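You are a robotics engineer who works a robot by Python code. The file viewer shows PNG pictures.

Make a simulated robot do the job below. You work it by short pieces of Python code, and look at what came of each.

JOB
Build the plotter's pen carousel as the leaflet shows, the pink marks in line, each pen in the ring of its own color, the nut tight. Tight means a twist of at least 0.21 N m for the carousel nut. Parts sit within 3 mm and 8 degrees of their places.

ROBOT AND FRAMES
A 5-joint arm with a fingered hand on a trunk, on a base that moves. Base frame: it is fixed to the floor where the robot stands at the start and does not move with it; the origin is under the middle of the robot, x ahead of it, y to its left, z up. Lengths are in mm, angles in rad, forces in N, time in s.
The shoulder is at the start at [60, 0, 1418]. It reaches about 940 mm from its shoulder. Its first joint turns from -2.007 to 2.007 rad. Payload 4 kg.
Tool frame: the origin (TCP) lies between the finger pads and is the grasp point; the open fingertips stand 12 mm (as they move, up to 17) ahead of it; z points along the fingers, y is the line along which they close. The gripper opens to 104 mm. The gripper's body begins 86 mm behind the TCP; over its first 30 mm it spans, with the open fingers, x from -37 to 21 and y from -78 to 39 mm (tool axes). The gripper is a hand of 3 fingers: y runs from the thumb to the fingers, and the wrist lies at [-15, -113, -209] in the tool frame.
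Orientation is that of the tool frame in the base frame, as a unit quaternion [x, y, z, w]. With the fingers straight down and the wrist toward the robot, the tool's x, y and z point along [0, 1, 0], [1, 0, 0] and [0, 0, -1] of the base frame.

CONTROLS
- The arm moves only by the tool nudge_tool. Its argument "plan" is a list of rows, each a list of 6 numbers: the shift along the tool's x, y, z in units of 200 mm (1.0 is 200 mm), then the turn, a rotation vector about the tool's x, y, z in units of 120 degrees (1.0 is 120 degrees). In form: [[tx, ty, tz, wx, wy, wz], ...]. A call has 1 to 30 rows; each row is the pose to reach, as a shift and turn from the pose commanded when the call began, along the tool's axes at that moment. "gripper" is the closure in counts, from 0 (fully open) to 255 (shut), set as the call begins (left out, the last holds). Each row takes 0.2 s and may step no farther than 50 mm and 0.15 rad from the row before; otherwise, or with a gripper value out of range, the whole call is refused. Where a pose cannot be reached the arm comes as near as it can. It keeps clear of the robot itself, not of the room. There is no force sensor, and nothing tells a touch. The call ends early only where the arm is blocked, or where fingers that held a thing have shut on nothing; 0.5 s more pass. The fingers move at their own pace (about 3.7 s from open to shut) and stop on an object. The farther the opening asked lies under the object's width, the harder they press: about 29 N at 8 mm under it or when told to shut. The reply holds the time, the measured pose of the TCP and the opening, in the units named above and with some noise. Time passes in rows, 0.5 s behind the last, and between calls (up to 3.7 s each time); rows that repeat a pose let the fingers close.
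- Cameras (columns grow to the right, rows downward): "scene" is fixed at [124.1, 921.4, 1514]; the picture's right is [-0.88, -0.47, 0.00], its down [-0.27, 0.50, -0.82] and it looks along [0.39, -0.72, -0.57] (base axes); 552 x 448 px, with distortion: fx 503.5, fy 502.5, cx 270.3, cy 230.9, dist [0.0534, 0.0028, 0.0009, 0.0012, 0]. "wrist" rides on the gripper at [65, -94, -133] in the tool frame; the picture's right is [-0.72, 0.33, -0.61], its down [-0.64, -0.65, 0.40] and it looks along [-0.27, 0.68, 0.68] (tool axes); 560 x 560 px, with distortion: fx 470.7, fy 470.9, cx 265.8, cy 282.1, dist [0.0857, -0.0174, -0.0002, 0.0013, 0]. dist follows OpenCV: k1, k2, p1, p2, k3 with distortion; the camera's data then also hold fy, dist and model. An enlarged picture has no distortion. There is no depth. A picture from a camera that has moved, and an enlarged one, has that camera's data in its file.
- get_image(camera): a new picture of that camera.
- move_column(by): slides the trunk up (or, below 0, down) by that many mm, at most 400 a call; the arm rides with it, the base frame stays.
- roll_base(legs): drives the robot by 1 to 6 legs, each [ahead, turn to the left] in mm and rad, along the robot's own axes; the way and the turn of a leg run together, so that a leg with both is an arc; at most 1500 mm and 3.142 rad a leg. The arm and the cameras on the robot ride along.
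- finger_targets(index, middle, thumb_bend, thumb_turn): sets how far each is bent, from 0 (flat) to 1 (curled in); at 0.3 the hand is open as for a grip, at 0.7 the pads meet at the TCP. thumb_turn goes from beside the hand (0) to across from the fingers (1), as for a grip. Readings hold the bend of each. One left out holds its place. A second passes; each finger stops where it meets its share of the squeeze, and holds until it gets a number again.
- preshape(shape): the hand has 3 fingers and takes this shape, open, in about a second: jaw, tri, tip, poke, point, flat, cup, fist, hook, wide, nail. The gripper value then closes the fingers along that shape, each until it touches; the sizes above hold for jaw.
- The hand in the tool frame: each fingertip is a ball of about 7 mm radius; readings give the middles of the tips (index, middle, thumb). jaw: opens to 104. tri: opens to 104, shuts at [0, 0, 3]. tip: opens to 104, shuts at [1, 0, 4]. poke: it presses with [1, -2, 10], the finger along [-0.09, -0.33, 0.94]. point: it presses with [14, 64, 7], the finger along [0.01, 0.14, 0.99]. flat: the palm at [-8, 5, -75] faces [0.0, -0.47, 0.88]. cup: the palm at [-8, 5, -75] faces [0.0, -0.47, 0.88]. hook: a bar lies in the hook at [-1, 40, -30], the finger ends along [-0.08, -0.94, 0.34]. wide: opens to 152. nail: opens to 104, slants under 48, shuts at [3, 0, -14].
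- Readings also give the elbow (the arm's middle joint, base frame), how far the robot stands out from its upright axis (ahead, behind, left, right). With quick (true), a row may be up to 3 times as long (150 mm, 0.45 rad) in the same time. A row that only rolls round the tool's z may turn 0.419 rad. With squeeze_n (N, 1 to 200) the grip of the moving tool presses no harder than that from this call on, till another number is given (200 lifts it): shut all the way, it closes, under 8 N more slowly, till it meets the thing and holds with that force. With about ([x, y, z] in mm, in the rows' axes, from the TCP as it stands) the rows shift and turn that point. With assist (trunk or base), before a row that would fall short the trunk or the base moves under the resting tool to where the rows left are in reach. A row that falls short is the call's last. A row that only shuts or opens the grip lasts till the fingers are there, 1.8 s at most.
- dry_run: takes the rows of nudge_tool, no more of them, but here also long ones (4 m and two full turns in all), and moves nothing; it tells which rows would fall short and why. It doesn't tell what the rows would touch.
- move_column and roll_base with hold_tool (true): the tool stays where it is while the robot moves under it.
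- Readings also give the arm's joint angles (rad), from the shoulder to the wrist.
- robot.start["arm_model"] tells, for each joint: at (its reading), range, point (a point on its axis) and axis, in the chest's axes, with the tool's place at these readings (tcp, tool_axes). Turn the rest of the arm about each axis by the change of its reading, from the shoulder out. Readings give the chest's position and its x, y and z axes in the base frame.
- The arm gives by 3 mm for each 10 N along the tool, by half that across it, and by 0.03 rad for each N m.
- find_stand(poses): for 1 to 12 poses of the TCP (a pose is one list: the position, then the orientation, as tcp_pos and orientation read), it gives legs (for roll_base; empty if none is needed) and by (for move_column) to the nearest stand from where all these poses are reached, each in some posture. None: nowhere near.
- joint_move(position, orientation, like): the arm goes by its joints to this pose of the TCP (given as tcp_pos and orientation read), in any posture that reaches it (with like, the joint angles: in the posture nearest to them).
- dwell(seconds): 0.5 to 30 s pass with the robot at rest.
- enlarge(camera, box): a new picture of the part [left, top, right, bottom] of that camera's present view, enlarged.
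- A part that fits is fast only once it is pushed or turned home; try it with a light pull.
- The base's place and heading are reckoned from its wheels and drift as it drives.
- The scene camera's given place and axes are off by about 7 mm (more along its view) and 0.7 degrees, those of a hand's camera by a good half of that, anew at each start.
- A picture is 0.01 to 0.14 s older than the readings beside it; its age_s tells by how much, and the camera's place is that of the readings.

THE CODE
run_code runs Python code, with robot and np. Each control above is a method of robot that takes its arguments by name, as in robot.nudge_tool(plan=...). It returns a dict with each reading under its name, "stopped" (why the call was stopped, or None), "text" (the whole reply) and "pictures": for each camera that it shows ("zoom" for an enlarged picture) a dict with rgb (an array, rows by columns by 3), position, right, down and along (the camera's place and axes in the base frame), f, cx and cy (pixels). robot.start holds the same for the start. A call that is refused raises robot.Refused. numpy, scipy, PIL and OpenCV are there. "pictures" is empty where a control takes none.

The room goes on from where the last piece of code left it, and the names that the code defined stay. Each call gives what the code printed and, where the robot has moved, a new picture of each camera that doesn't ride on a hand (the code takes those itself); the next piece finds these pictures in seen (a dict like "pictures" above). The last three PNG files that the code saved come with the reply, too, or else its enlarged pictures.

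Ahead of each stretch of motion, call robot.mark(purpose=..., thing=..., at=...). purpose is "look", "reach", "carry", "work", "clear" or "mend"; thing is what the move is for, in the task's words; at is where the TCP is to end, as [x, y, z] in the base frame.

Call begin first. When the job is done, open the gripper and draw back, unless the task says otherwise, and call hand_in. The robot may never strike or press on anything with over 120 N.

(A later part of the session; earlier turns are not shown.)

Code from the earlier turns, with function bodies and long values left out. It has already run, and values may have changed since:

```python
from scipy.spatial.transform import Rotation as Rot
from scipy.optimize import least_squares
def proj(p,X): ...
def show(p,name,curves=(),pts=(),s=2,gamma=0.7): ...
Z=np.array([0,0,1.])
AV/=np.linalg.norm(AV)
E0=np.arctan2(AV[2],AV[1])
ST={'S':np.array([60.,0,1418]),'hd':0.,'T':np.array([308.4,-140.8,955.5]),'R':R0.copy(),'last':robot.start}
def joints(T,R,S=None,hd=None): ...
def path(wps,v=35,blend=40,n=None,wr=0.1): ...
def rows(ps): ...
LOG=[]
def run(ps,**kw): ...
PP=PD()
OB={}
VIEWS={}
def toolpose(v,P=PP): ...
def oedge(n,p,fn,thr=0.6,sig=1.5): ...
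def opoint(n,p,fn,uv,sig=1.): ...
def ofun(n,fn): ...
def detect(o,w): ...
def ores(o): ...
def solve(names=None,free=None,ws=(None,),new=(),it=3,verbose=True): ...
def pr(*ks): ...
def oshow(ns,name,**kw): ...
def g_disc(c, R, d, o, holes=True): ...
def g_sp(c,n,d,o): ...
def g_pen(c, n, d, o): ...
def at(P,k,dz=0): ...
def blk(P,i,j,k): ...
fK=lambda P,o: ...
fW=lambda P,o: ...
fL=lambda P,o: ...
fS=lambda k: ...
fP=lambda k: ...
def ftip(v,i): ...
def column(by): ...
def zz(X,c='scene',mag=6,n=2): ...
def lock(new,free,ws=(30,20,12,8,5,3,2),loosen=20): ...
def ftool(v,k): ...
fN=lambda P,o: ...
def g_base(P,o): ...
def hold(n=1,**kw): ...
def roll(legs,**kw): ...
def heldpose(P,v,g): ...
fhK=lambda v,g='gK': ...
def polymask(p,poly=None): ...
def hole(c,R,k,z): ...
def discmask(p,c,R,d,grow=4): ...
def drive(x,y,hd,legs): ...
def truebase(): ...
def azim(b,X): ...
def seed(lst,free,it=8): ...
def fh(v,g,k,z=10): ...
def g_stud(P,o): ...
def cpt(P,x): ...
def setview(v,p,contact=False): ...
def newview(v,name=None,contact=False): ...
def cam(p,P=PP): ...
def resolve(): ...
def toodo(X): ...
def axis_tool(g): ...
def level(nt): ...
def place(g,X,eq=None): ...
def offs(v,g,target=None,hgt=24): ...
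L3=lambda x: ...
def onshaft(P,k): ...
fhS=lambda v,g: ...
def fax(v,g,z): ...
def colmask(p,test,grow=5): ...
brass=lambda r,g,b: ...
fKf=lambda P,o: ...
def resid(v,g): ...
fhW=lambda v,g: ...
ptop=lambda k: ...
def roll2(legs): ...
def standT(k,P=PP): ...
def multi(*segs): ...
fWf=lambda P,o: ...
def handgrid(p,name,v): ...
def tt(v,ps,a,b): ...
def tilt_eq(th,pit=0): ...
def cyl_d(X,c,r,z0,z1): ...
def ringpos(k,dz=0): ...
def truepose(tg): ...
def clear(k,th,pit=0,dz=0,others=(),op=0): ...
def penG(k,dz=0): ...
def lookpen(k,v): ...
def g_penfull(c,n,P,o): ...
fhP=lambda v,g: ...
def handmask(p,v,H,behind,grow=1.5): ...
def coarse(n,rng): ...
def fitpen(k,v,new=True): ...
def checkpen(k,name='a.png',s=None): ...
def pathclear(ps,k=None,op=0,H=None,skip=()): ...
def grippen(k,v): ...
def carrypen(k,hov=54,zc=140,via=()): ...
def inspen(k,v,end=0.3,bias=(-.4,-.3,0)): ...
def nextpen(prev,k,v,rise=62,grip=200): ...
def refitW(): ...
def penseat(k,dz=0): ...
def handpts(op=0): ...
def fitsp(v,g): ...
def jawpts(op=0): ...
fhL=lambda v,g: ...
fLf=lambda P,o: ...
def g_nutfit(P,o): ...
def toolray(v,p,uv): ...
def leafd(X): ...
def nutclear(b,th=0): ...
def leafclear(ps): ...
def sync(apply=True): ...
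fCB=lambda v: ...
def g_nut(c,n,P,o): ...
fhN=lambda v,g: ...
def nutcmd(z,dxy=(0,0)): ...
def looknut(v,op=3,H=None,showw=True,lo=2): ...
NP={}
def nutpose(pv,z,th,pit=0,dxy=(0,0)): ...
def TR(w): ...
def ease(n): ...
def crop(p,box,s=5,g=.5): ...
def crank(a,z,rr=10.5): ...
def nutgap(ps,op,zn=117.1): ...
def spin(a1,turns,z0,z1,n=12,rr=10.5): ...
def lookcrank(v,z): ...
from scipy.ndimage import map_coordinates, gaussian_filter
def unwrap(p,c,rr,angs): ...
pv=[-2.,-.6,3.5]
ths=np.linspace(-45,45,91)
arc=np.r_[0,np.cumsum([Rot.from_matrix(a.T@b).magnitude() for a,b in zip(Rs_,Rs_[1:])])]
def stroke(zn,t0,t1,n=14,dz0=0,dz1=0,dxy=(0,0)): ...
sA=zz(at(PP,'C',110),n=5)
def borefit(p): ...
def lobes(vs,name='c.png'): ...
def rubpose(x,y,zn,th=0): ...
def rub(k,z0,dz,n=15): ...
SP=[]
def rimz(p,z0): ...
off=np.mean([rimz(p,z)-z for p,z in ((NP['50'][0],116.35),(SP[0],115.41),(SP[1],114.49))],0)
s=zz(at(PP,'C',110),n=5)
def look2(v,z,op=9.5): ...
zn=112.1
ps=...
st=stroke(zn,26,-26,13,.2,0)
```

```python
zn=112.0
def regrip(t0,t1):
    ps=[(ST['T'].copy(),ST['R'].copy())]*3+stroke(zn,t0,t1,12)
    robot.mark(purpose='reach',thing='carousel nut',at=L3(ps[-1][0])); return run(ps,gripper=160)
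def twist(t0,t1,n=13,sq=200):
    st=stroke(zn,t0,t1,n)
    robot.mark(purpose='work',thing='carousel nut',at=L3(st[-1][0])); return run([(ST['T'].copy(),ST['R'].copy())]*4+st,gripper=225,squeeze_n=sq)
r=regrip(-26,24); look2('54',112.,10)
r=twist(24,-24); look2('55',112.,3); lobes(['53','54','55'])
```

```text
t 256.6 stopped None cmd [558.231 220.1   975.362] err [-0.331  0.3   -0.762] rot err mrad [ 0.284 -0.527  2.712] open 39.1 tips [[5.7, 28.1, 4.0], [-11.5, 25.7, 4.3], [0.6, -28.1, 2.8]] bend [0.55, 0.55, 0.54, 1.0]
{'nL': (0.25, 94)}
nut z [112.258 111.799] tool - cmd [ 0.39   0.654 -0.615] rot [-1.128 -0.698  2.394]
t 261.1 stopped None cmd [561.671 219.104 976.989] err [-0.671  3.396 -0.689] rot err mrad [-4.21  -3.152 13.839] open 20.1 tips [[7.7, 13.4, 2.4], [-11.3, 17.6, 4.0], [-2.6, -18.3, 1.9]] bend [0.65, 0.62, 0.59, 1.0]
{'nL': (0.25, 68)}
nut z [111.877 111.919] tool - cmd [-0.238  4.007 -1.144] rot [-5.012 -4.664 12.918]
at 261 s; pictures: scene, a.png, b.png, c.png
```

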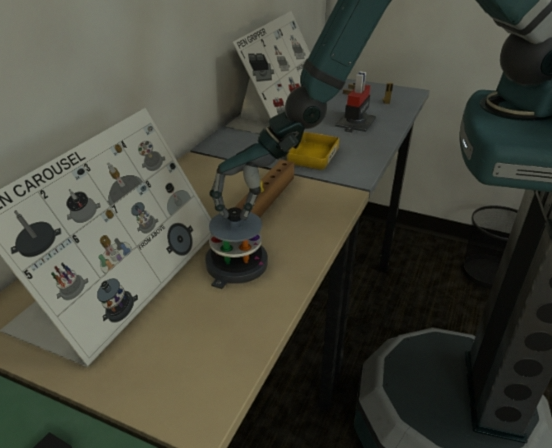

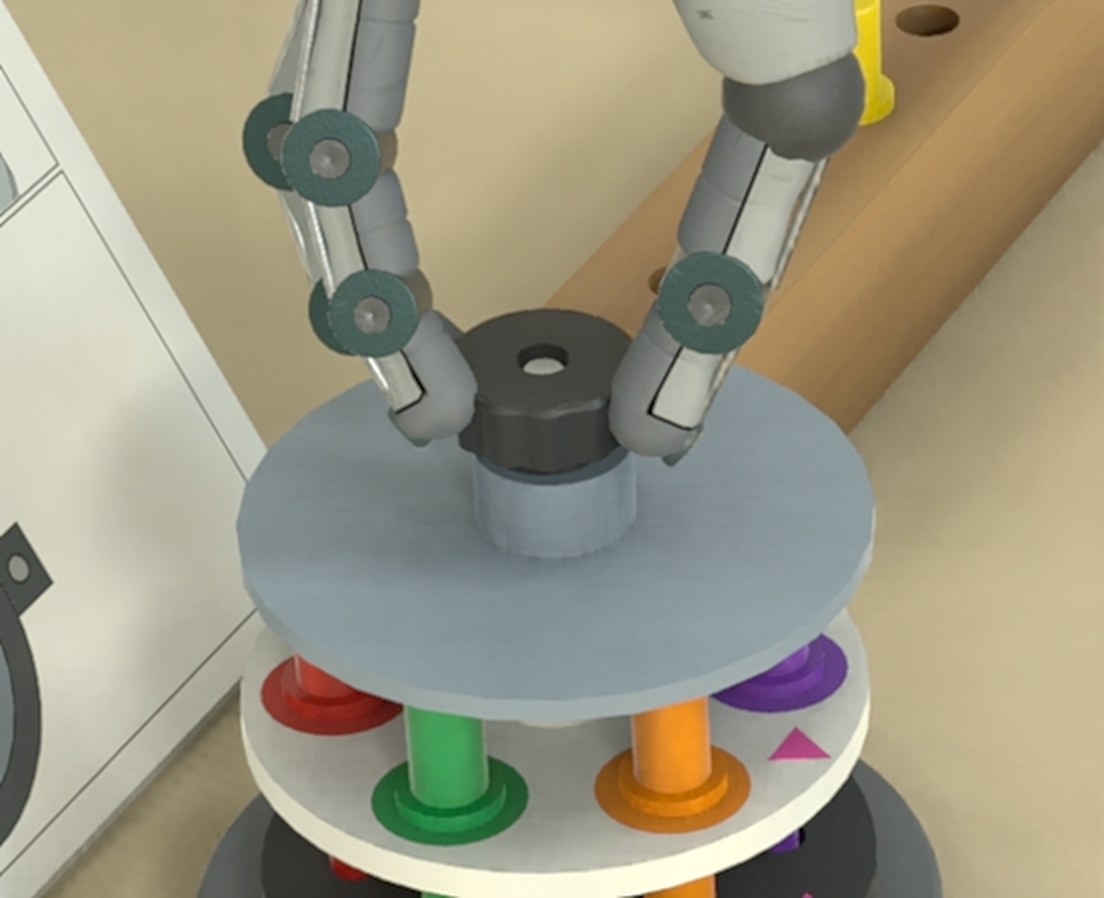

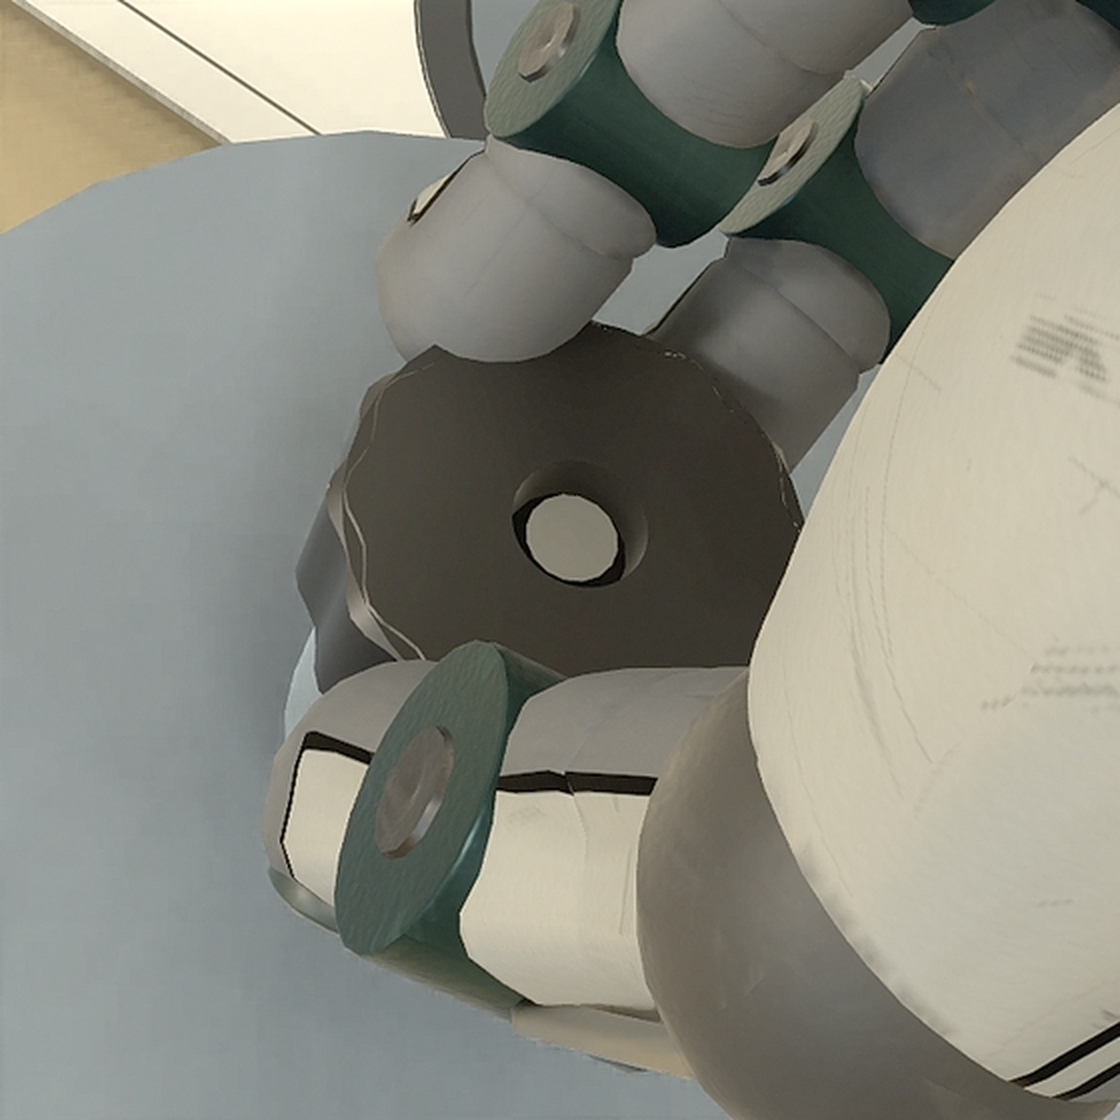

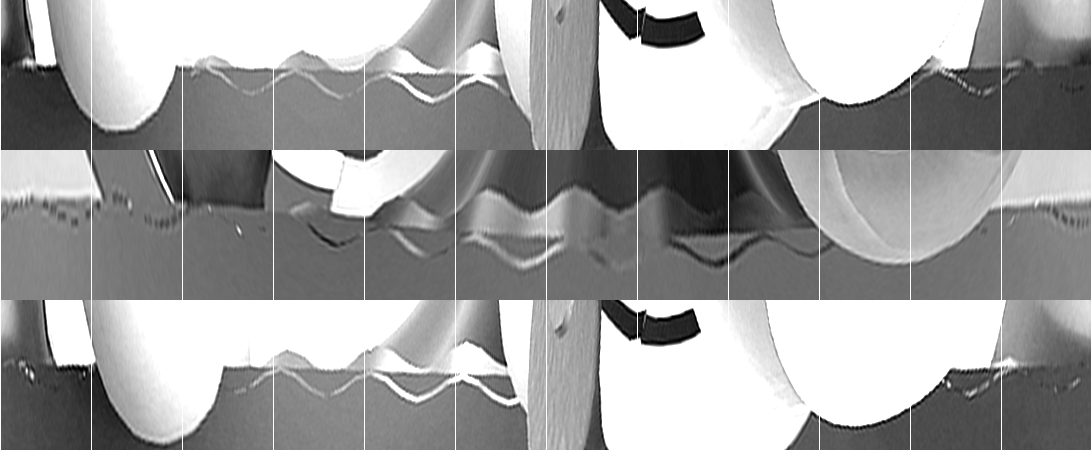

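```python
robot.mark(purpose='clear',thing='carousel nut',at=L3(ST['T']))
r0=ST['last']
r=hold(1,gripper=150)
look2('56',111.9,12); lobes(['53','55','56'])
Ta,Ra=toolpose('55'); Tb,Rb=toolpose('56'); rv=1000*Rot.from_matrix(Ra@Rb.T).as_rotvec()
print('loaded - free: shift',Ta-Tb,'in tool',Rb.T@(Ta-Tb),'rot',rv,'about roll axis',rv@(Rb@AV))
print(r0['joint angles'],r['joint angles'],joints(ST['T'],ST['R']))
```

```text
t 262.4 stopped None cmd [561.671 219.104 976.989] err [1.929 1.196 0.211] rot err mrad [-3.487  0.385  4.322] open 43.2 tips [[5.6, 29.8, 3.8], [-10.8, 27.3, 4.2], [-0.2, -30.4, 2.3]] bend [0.53, 0.54, 0.52, 1.0]
{'nL': (0.33, 74)}
nut z [111.997 112.058] tool - cmd [ 1.115  0.507 -0.667] rot [-3.253 -0.647  4.924]
loaded - free: shift [-1.352  3.501 -0.477] in tool [ 3.21  -0.499  1.938] rot [-1.752 -4.009  8.   ] about roll axis -8.55833824426261
[-0.482, 0.693, 0.0, 1.967, 0.0, -0.272, 0.627] [-0.478, 0.691, 0.0, 1.969, 0.0, -0.272, 0.634] [-0.477  0.689  0.     1.972  0.    -0.273  0.637]
at 262 s; pictures: scene, a.png, b.png, c.png
```

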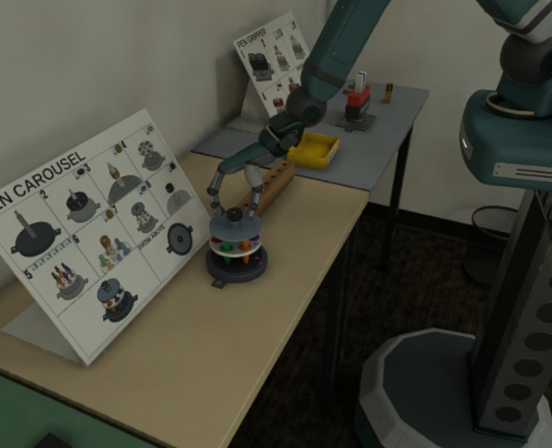

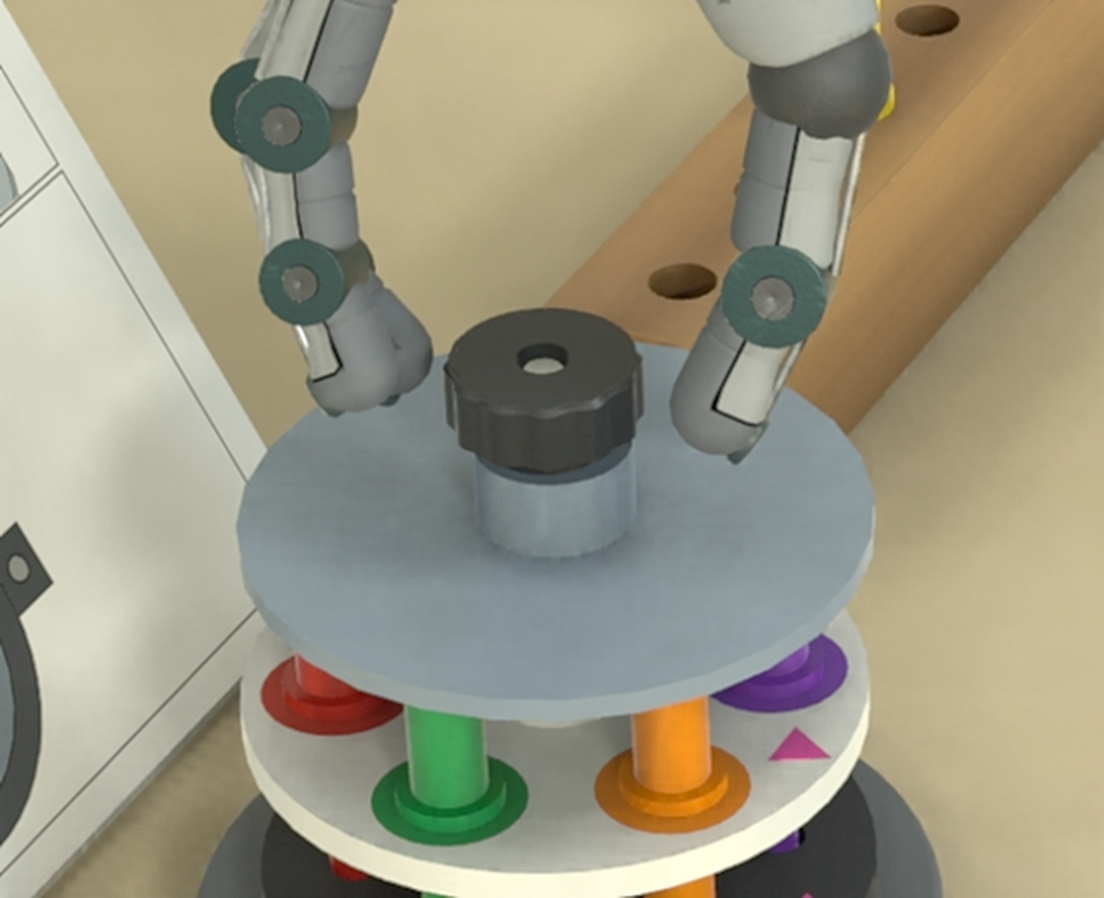

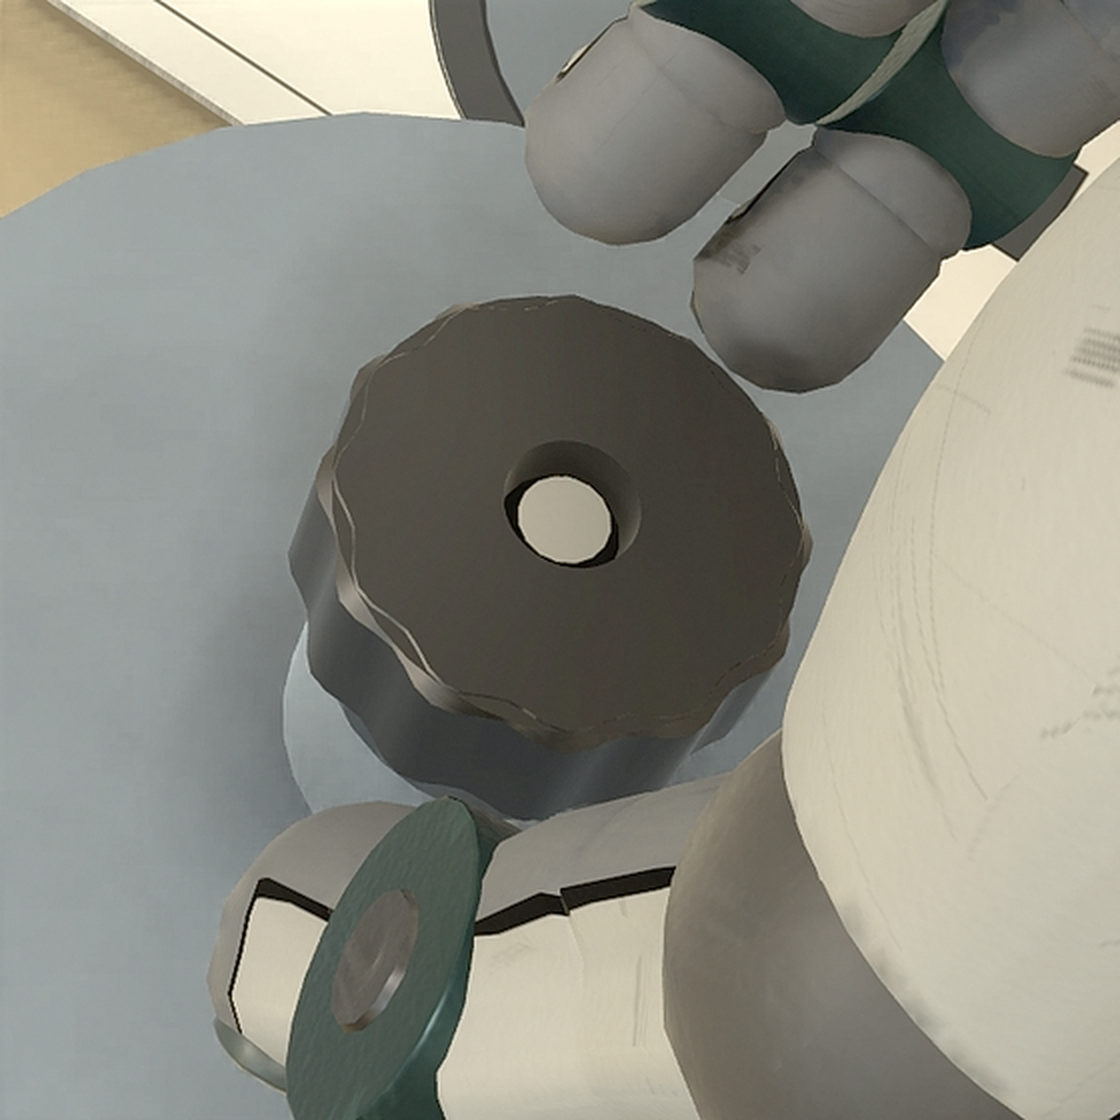

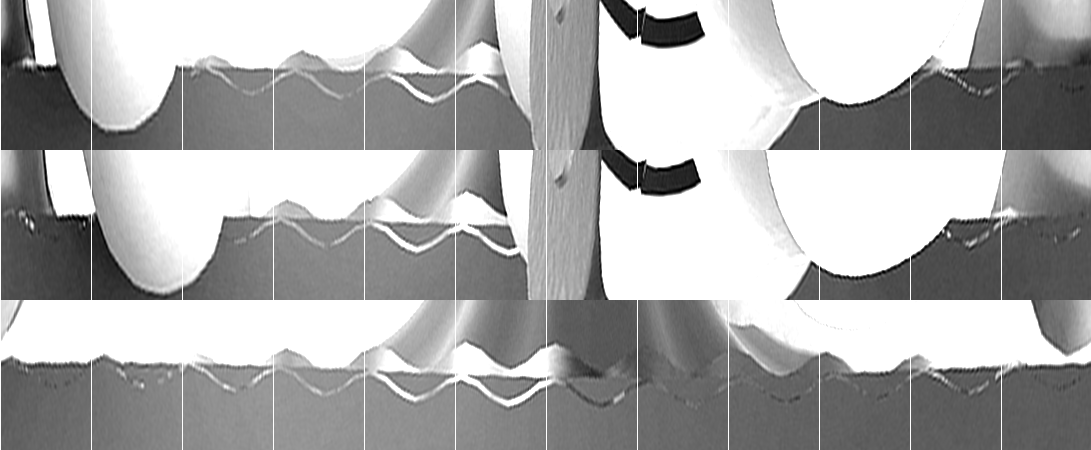

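```python
ps=stroke(zn,-24,8,8)
robot.mark(purpose='reach',thing='carousel nut',at=L3(ps[-1][0])); r=run(ps,gripper=165)
s0,s1=np.interp([8,-15],ths,arc)
st=[rubpose(2-3*t,.2,zn,np.interp(s0+(s1-s0)*t,arc,ths)) for t in ease(6)]
robot.mark(purpose='work',thing='carousel nut',at=L3(st[-1][0]))
r=run([(ST['T'].copy(),ST['R'].copy())]*5+st,gripper=255,squeeze_n=200)
look2('57',112.,3); lobes(['55','56','57'])
```

```text
t 264.5 stopped None cmd [559.535 220.528 976.166] err [ 0.165 -1.128 -1.566] rot err mrad [ 1.729  0.043 -2.073] open 36.2 tips [[6.4, 26.9, 3.9], [-10.7, 24.9, 3.3], [-0.1, -27.5, 2.6]] bend [0.55, 0.56, 0.56, 1.0]
t 267.8 stopped None cmd [562.419 217.067 976.1  ] err [-1.419  5.133 -0.4  ] rot err mrad [ 1.791 -2.053  9.509] open 20.5 tips [[4.1, 18.0, 3.7], [-11.4, 18.1, 3.0], [-8.2, -19.1, 1.0]] bend [0.62, 0.62, 0.62, 1.0]
{'nL': (0.26, 77)}
nut z [111.85  111.895] tool - cmd [-2.09   4.705 -0.542] rot [ 1.253 -2.787  9.952]
at 268 s; pictures: scene, a.png, b.png, c.png
```

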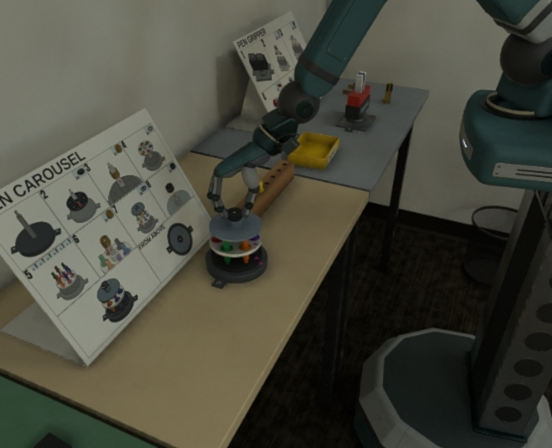

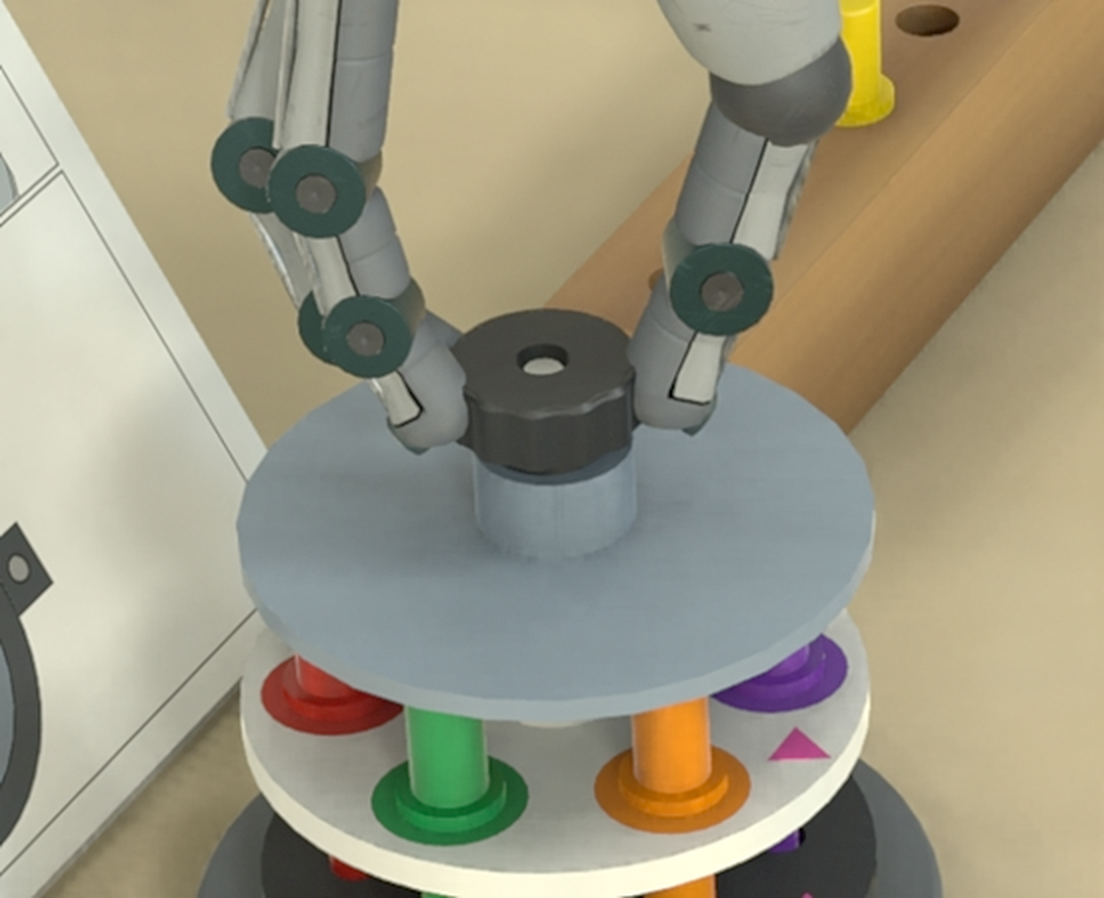

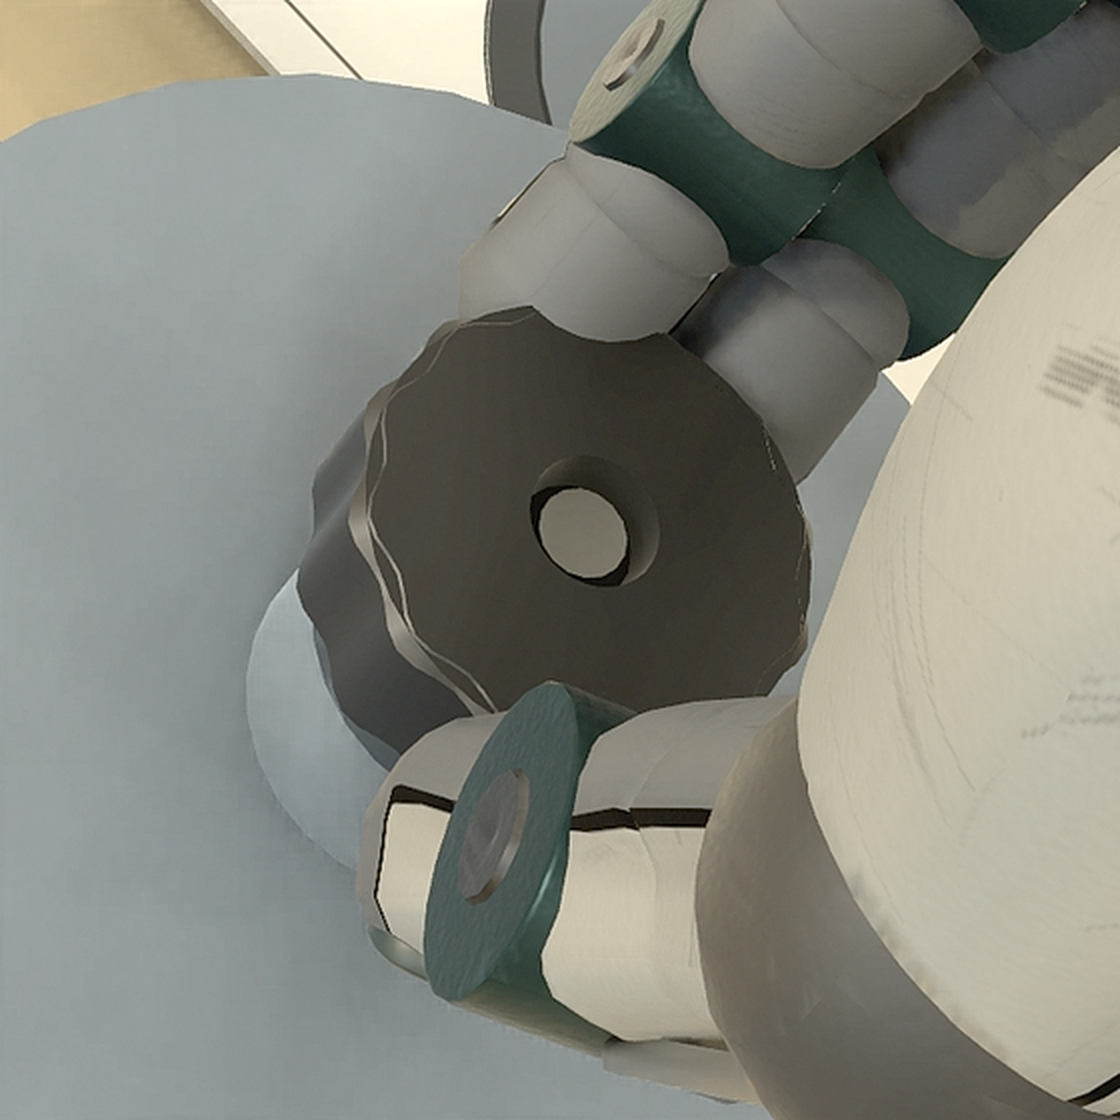

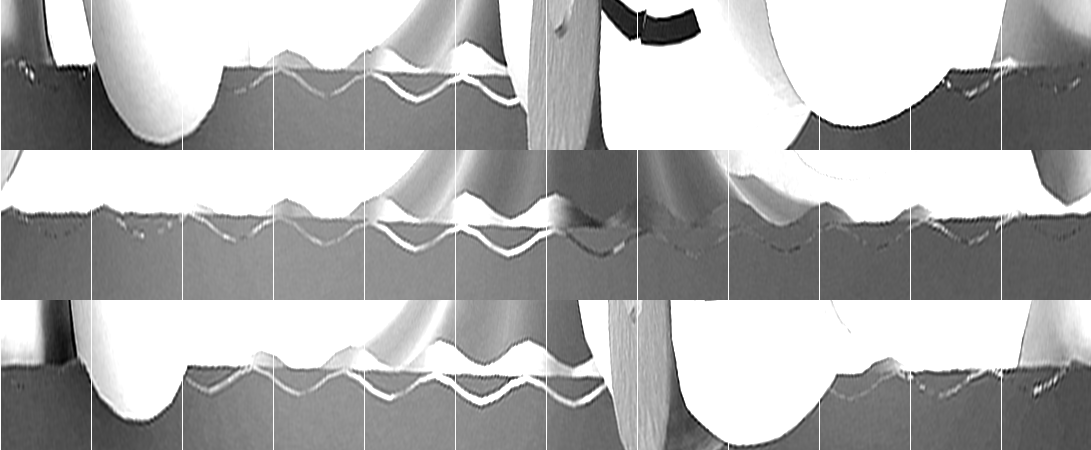

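```python
robot.mark(purpose='clear',thing='carousel nut',at=L3(ST['T']))
r=hold(1,gripper=140)
look2('58',112.,14); lobes(['56','57','58'])
Ta,Ra=toolpose('57'); Tb,Rb=toolpose('58'); rv=1000*Rot.from_matrix(Ra@Rb.T).as_rotvec()
print('loaded - free: shift',Ta-Tb,'in tool',Rb.T@(Ta-Tb),'rot',rv,'about roll axis',rv@(Rb@AV))
for v in ('43','44','45','46','47','48','49','52','53','54','55','56','57','58'):
    V=VIEWS[v]; print(v,np.round(1000*(np.array(V['r']['joint angles'])-joints(V['cT'],V['cR'])),1)[[0,1,3,5,6]],[f[0] for f in V['r']['fingertips']])
```

```text
t 269.1 stopped None cmd [562.419 217.067 976.1  ] err [ 0.581  0.933 -0.5  ] rot err mrad [ 2.859 -2.146  0.499] open 48.0 tips [[5.9, 31.0, 3.1], [-11.4, 30.3, 3.2], [-0.2, -32.8, 3.2]] bend [0.52, 0.52, 0.51, 1.0]
{'nL': (0.28, 77)}
nut z [112.006 112.041] tool - cmd [ 0.387  0.437 -0.783] rot [ 1.982 -1.888 -0.112]
loaded - free: shift [-2.477  4.269  0.241] in tool [ 4.791 -0.622  1.038] rot [-0.739 -0.909 10.063] about roll axis -8.483872210796186
43 [-1.5  0.1 -1.5  2.4 -1.9] [5.8, -11.4, -0.6]
44 [ 0.6 -5.8 -3.1  6.9 -1.9] [5.8, -10.8, -0.6]
45 [ 1.5 -3.1 -3.3  7.8 -5. ] [5.8, -10.5, 0.5]
46 [-2.4  0.1  0.   4.8 -0.2] [5.1, -10.7, -0.3]
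47 [ -2.7   2.4 -18.   22.6   6.8] [5.1, -10.7, -10.0]
48 [-1.6  4.  -3.   1.3  0.6] [5.5, -10.8, -0.4]
49 [ 0.   5.6 -3.7 -1.5  1.3] [7.0, -12.9, 1.0]
52 [-0.5 -1.   0.2  2.2  2.1] [6.1, -10.6, -0.1]
53 [-2.5  2.5 -0.5 -5.4 -0.2] [6.5, -11.2, -0.6]
54 [-1.2  2.4  0.2 -2.2 -2.1] [5.7, -11.5, 0.6]
55 [ -4.9   4.1  -5.3   0.7 -10. ] [7.7, -11.3, -2.6]
56 [-0.9  2.1 -3.3  0.7 -3. ] [5.6, -10.8, -0.2]
57 [-7.8  1.5 -0.7 -5.7 -2. ] [4.1, -11.4, -8.2]
58 [-0.8  1.5  2.3 -5.7  2. ] [5.9, -11.4, -0.2]
at 269 s; pictures: scene, a.png, b.png, c.png
```

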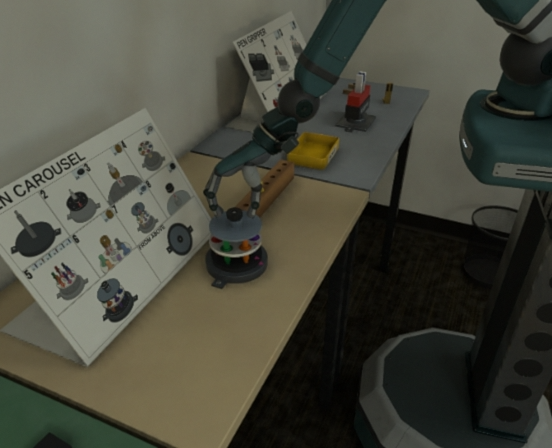

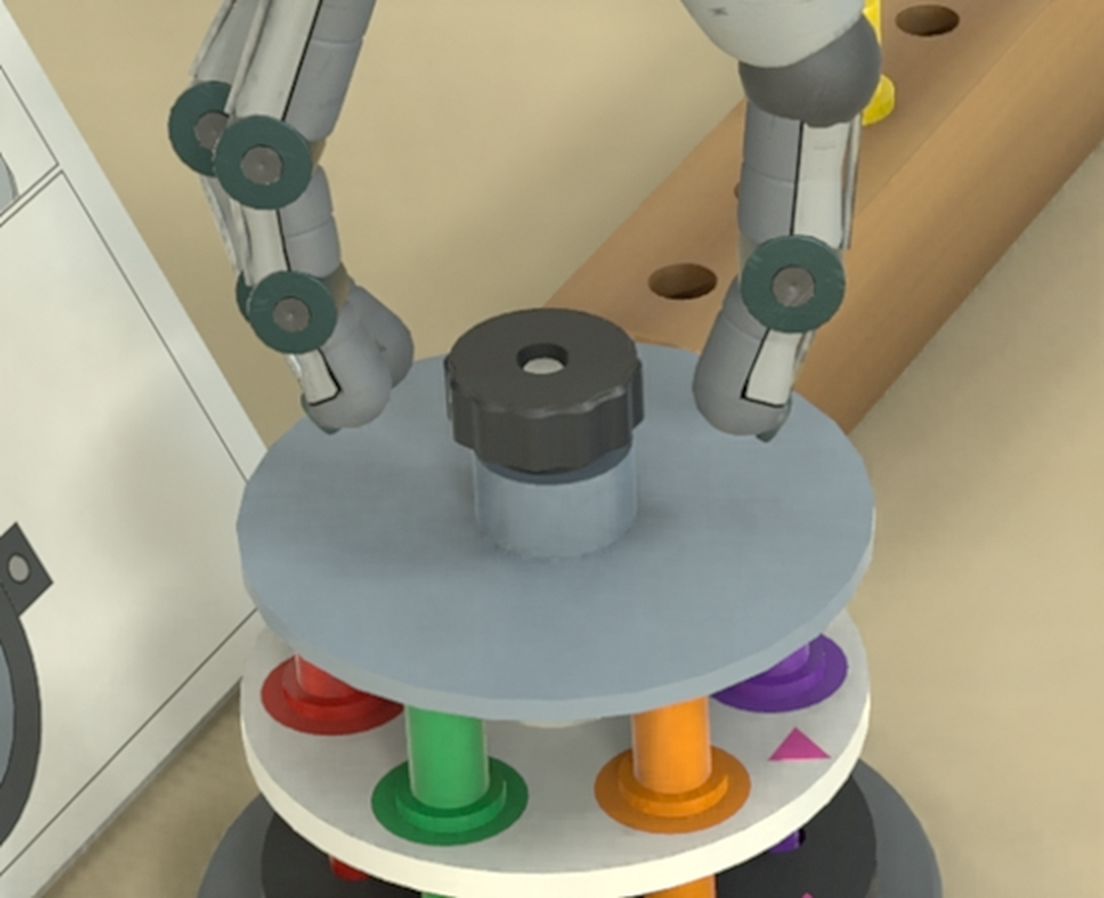

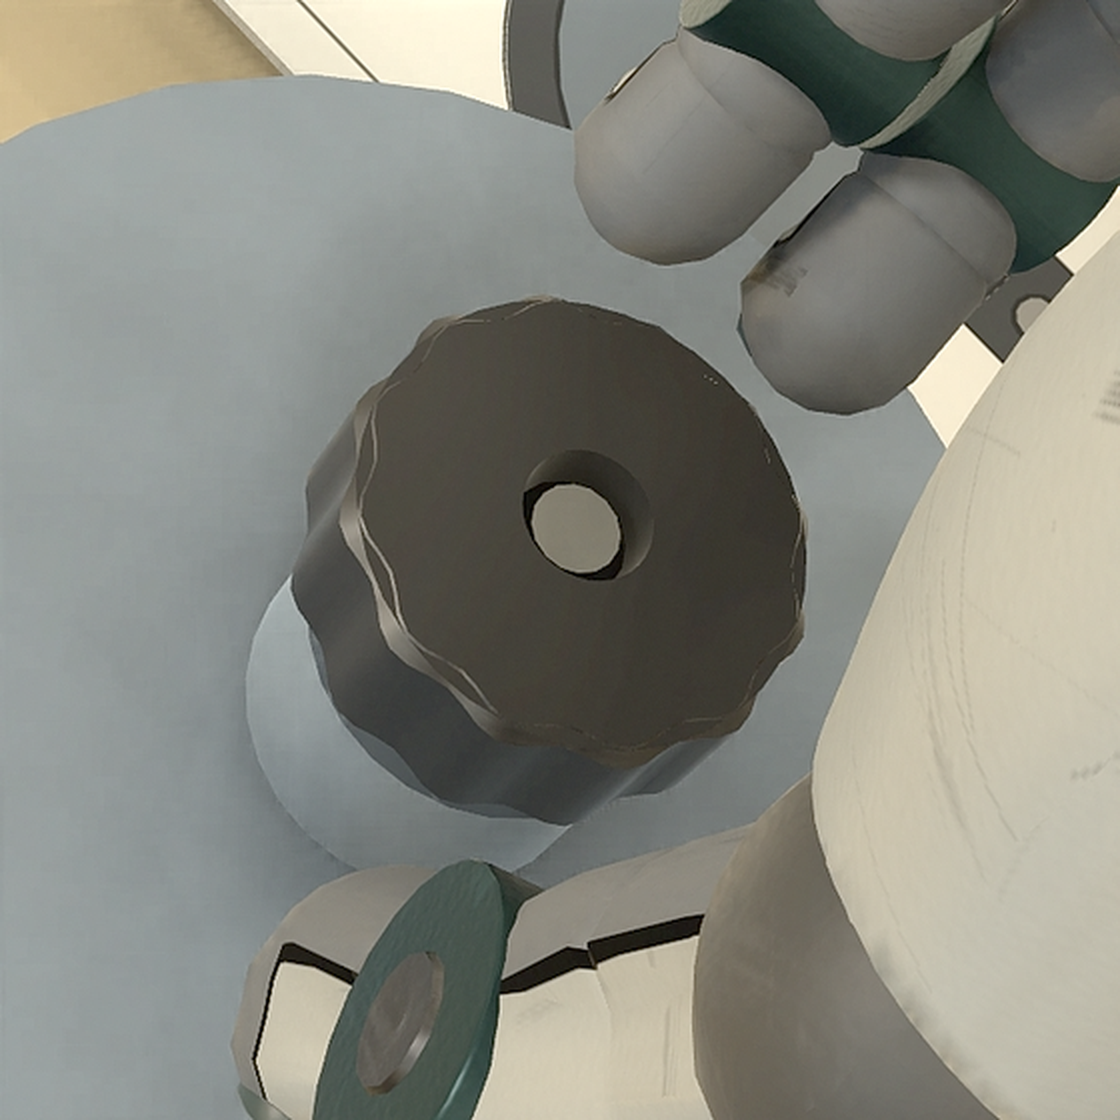

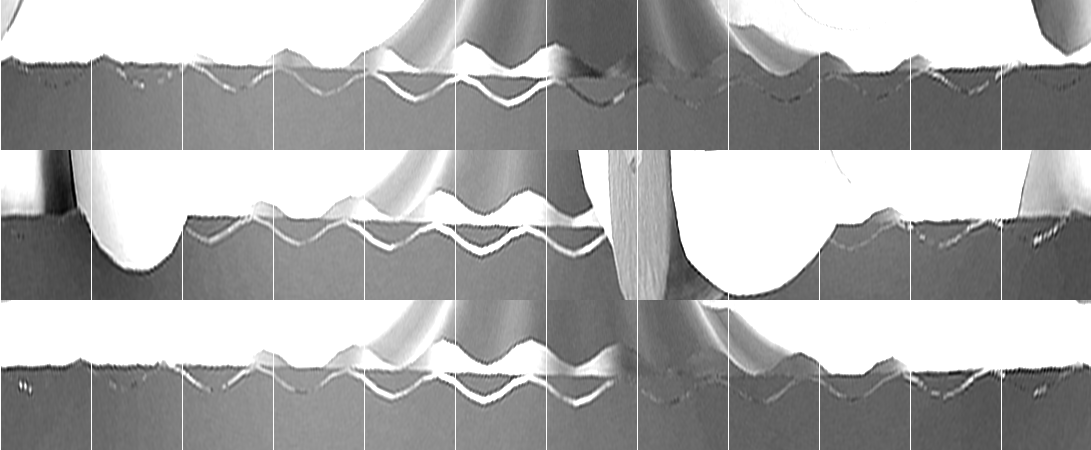

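```python
def reg(a,b,box):
    A=gaussian_filter(np.asarray(a['rgb'],float).mean(2),1); B=gaussian_filter(np.asarray(b['rgb'],float).mean(2),1)
    yy,xx=np.mgrid[box[1]:box[3],box[0]:box[2]]
    f=lambda x:(map_coordinates(A,[yy+x[1],xx+x[0]],order=3)*x[2]-B[yy,xx]).ravel()
    return np.round(least_squares(f,[0.01,0.01,1],diff_step=None,loss='soft_l1').x[:2],2)
boxes={'lid':(230,335,330,362),'wpink':(380,358,420,386),'green':(200,380,270,425),'baseL':(95,410,125,445),'baseR':(440,390,472,445),'block':(470,20,545,120),'leaf':(5,30,70,200)}
for v in ('43','44','45','46','47','49','50','51','53','55','56','57'):
    print(v,{k:tuple(float(x) for x in reg(NP[v][0],NP['58'][0],b)) for k,b in boxes.items()})
E=[]
for (r1,T1,R1),(r2,T2,R2) in zip(LOG,LOG[1:]):
    e2=1000*Rot.from_matrix(Rot.from_quat(r2['orientation']).as_matrix()@R2.T).as_rotvec(); E.append(e2@(R2@AV))
    if np.allclose(T1,T2) and np.allclose(R1,R2): print(r2['clock'],r1['opening'],r2['opening'],np.round(1000*(np.array(r2['joint angles'])-r1['joint angles']))[[0,1,3,5,6]])
print(np.round(E,1))
```

```text
43 {'lid': (-0.45, -0.36), 'wpink': (0.07, -0.31), 'green': (-0.2, -0.3), 'baseL': (0.13, -0.27), 'baseR': (0.01, -0.02), 'block': (-0.23, 0.18), 'leaf': (-0.08, 0.0)}
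44 {'lid': (-0.42, -0.34), 'wpink': (0.05, -0.32), 'green': (-0.2, -0.3), 'baseL': (0.07, -0.16), 'baseR': (0.01, -0.0), 'block': (-0.26, 0.21), 'leaf': (-0.06, 0.03)}
45 {'lid': (-0.31, -0.4), 'wpink': (0.06, -0.3), 'green': (-0.18, -0.3), 'baseL': (0.11, -0.16), 'baseR': (-0.01, -0.0), 'block': (-0.01, -0.02), 'leaf': (0.05, -0.08)}
46 {'lid': (-0.25, -0.4), 'wpink': (0.05, -0.31), 'green': (-0.23, -0.23), 'baseL': (0.72, -1.01), 'baseR': (-0.01, -0.06), 'block': (-0.27, 0.0), 'leaf': (28.9, 10.09)}
47 {'lid': (-0.27, -0.41), 'wpink': (0.05, -0.32), 'green': (-0.24, -0.23), 'baseL': (0.7, -1.05), 'baseR': (0.04, 0.02), 'block': (-0.3, 0.0), 'leaf': (14.08, 21.83)}
49 {'lid': (-0.31, -0.42), 'wpink': (0.07, -0.31), 'green': (-0.19, -0.3), 'baseL': (0.16, -0.35), 'baseR': (0.04, 0.06), 'block': (-0.13, 0.08), 'leaf': (0.09, -0.14)}
50 {'lid': (-0.54, -0.21), 'wpink': (0.07, -0.3), 'green': (-0.19, -0.3), 'baseL': (0.23, -0.48), 'baseR': (0.0, -0.04), 'block': (-0.1, 0.09), 'leaf': (0.21, 0.02)}
51 {'lid': (-0.39, 0.01), 'wpink': (0.04, -0.21), 'green': (-0.2, -0.23), 'baseL': (0.21, -0.46), 'baseR': (-0.01, -0.05), 'block': (-0.11, 0.12), 'leaf': (0.17, -0.06)}
53 {'lid': (-0.25, 0.04), 'wpink': (0.02, -0.2), 'green': (-0.12, -0.21), 'baseL': (0.11, -0.25), 'baseR': (0.03, 0.06), 'block': (-0.13, 0.11), 'leaf': (0.13, -0.15)}
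55 {'lid': (-0.35, 0.19), 'wpink': (0.02, -0.12), 'green': (-0.09, -0.14), 'baseL': (0.14, -0.23), 'baseR': (0.04, 0.05), 'block': (-0.17, 0.16), 'leaf': (0.08, -0.09)}
56 {'lid': (-0.1, -0.0), 'wpink': (-0.01, -0.01), 'green': (-0.08, -0.03), 'baseL': (0.06, -0.13), 'baseR': (-0.02, -0.04), 'block': (0.04, -0.05), 'leaf': (-0.04, -0.05)}
57 {'lid': (-0.33, 0.27), 'wpink': (0.01, -0.06), 'green': (-0.02, -0.09), 'baseL': (0.11, -0.2), 'baseR': (0.02, 0.02), 'block': (-0.2, 0.18), 'leaf': (0.01, -0.02)}
10.4 41.9 19.4 [ 0.  0. -2.  1.  0.]
34.1 18.5 48.6 [ 0.  0.  0. -2. -2.]
40.0 35.8 15.5 [0. 0. 0. 0. 0.]
48.2 15.3 48.4 [0. 0. 2. 0. 0.]
55.3 41.0 17.1 [0. 0. 0. 1. 1.]
72.8 16.0 45.9 [ 0.  0. -2.  2.  0.]
75.5 46.1 90.9 [ 0.  0.  0.  0. -1.]
80.7 22.6 7.9 [1. 0. 1. 0. 0.]
86.6 7.9 24.1 [ 0. -2.  2.  0.  0.]
92.5 24.1 9.9 [-1.  0.  0.  0.  0.]
99.2 9.9 22.1 [0. 0. 2. 0. 0.]
104.6 22.1 7.4 [ 0.  0.  0. -2.  0.]
110.4 5.6 20.9 [0. 0. 0. 1. 0.]
116.3 23.1 7.9 [0. 0. 0. 0. 0.]
123.3 7.9 18.0 [0. 0. 0. 0. 0.]
129.5 17.9 6.7 [0. 0. 0. 0. 0.]
136.2 7.1 22.2 [0. 0. 0. 0. 0.]
141.7 22.3 9.5 [0. 0. 0. 0. 0.]
147.8 9.5 19.8 [ 0. -2.  2. -2.  0.]
151.5 20.1 94.6 [ 0.  0.  0. -2.  0.]
155.1 38.8 16.3 [0. 0. 0. 0. 0.]
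161.5 17.1 33.9 [0. 0. 0. 0. 0.]
167.0 37.0 15.0 [ 0.  0.  0. -2.  2.]
172.5 14.9 47.7 [ 2.  0.  4. -4. -2.]
186.9 42.2 23.8 [ 0.  0.  0. -1.  0.]
262.4 20.1 43.2 [ 4. -2.  2.  0.  7.]
269.1 20.5 48.0 [7. 0. 3. 0. 4.]
[ -1.2  -1.2   0.    1.7   2.3   2.2   5.9   2.4   7.5   8.4   8.7   8.7   4.1   6.1   6.1   1.9   4.9   6.    6.    3.8   3.8   4.4   6.7   7.2   5.5   5.3
  -0.4   3.5   3.7   7.    4.8   6.    6.8   6.8   2.6   4.3   8.1   5.2   6.6   5.9   0.9   5.3   5.3   5.7   6.4   6.4  -0.3   3.9   3.9   4.2   6.    6.
   4.4   4.7   4.5   4.5   5.2   6.3   7.3   3.6   2.4   2.4   2.6   6.9   6.9   3.3  -1.   -1.    5.9   5.9   8.4   8.4  -0.3  -1.9  -1.9   5.3   1.6   2.8
   2.7  -2.6  -2.6  -1.1   0.8   1.5  -1.3  -1.5  -1.5  -1.6  -1.8  -1.8  -4.2  -5.6  -1.2   4.7  -0.7  -0.9   0.4  -1.9   0.8   0.1  -0.3  -0.3  -1.6   0.7
  -2.5  -2.1 -13.7  -4.8   2.4  -7.3   0.1]
at 269 s; pictures: none, as the robot has not moved
```

```python
T0=ST['T'].copy(); d_=np.r_[T0[:2]-ST['S'][:2],0]; d_/=np.linalg.norm(d_)
e_,q_=tilt_eq(-10)
ps=path([np.r_[T0+50*Z,e_,q_],np.r_[T0+130*Z-130*d_,E0,0]],v=30,blend=25)
print(leafclear(ps),nutgap(ps,15,112))
robot.mark(purpose='clear',thing='pen carousel',at=L3(ps[-1][0]))
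r=run(ps,gripper=0)
hold_=robot.get_image(camera='wrist')['pictures']['wrist']; show(hold_,'b.png')
s=zz(at(PP,'C',60),'scene',4.5,6); show(s,'a.png')
```

```text
[106. 113. 127. 147. 169. 192. 214. 236. 250. 256.] [[  6.8  14.   32.4  48.2  62.7  80.3 100.6 123.2 138.1 144.3]
 [ 16.5  27.6  48.   64.   78.6  96.1 116.1 138.2 152.8 158.9]
 [ 20.6  35.8  59.3  77.6  91.9 106.2 120.7 137.9 149.8 155. ]]
t 271.5 stopped None cmd [ 468.016  127.691 1106.1  ] err [-1.716  1.209 -0.7  ] rot err mrad [ 5.473 -2.462 -3.825] open 103.7 tips [[6.2, 58.2, 2.9], [-11.2, 58.0, 4.6], [-0.4, -59.3, 2.0]] bend [0.3, 0.3, 0.3, 0.97]
at 271 s; pictures: scene, b.png, a.png
```

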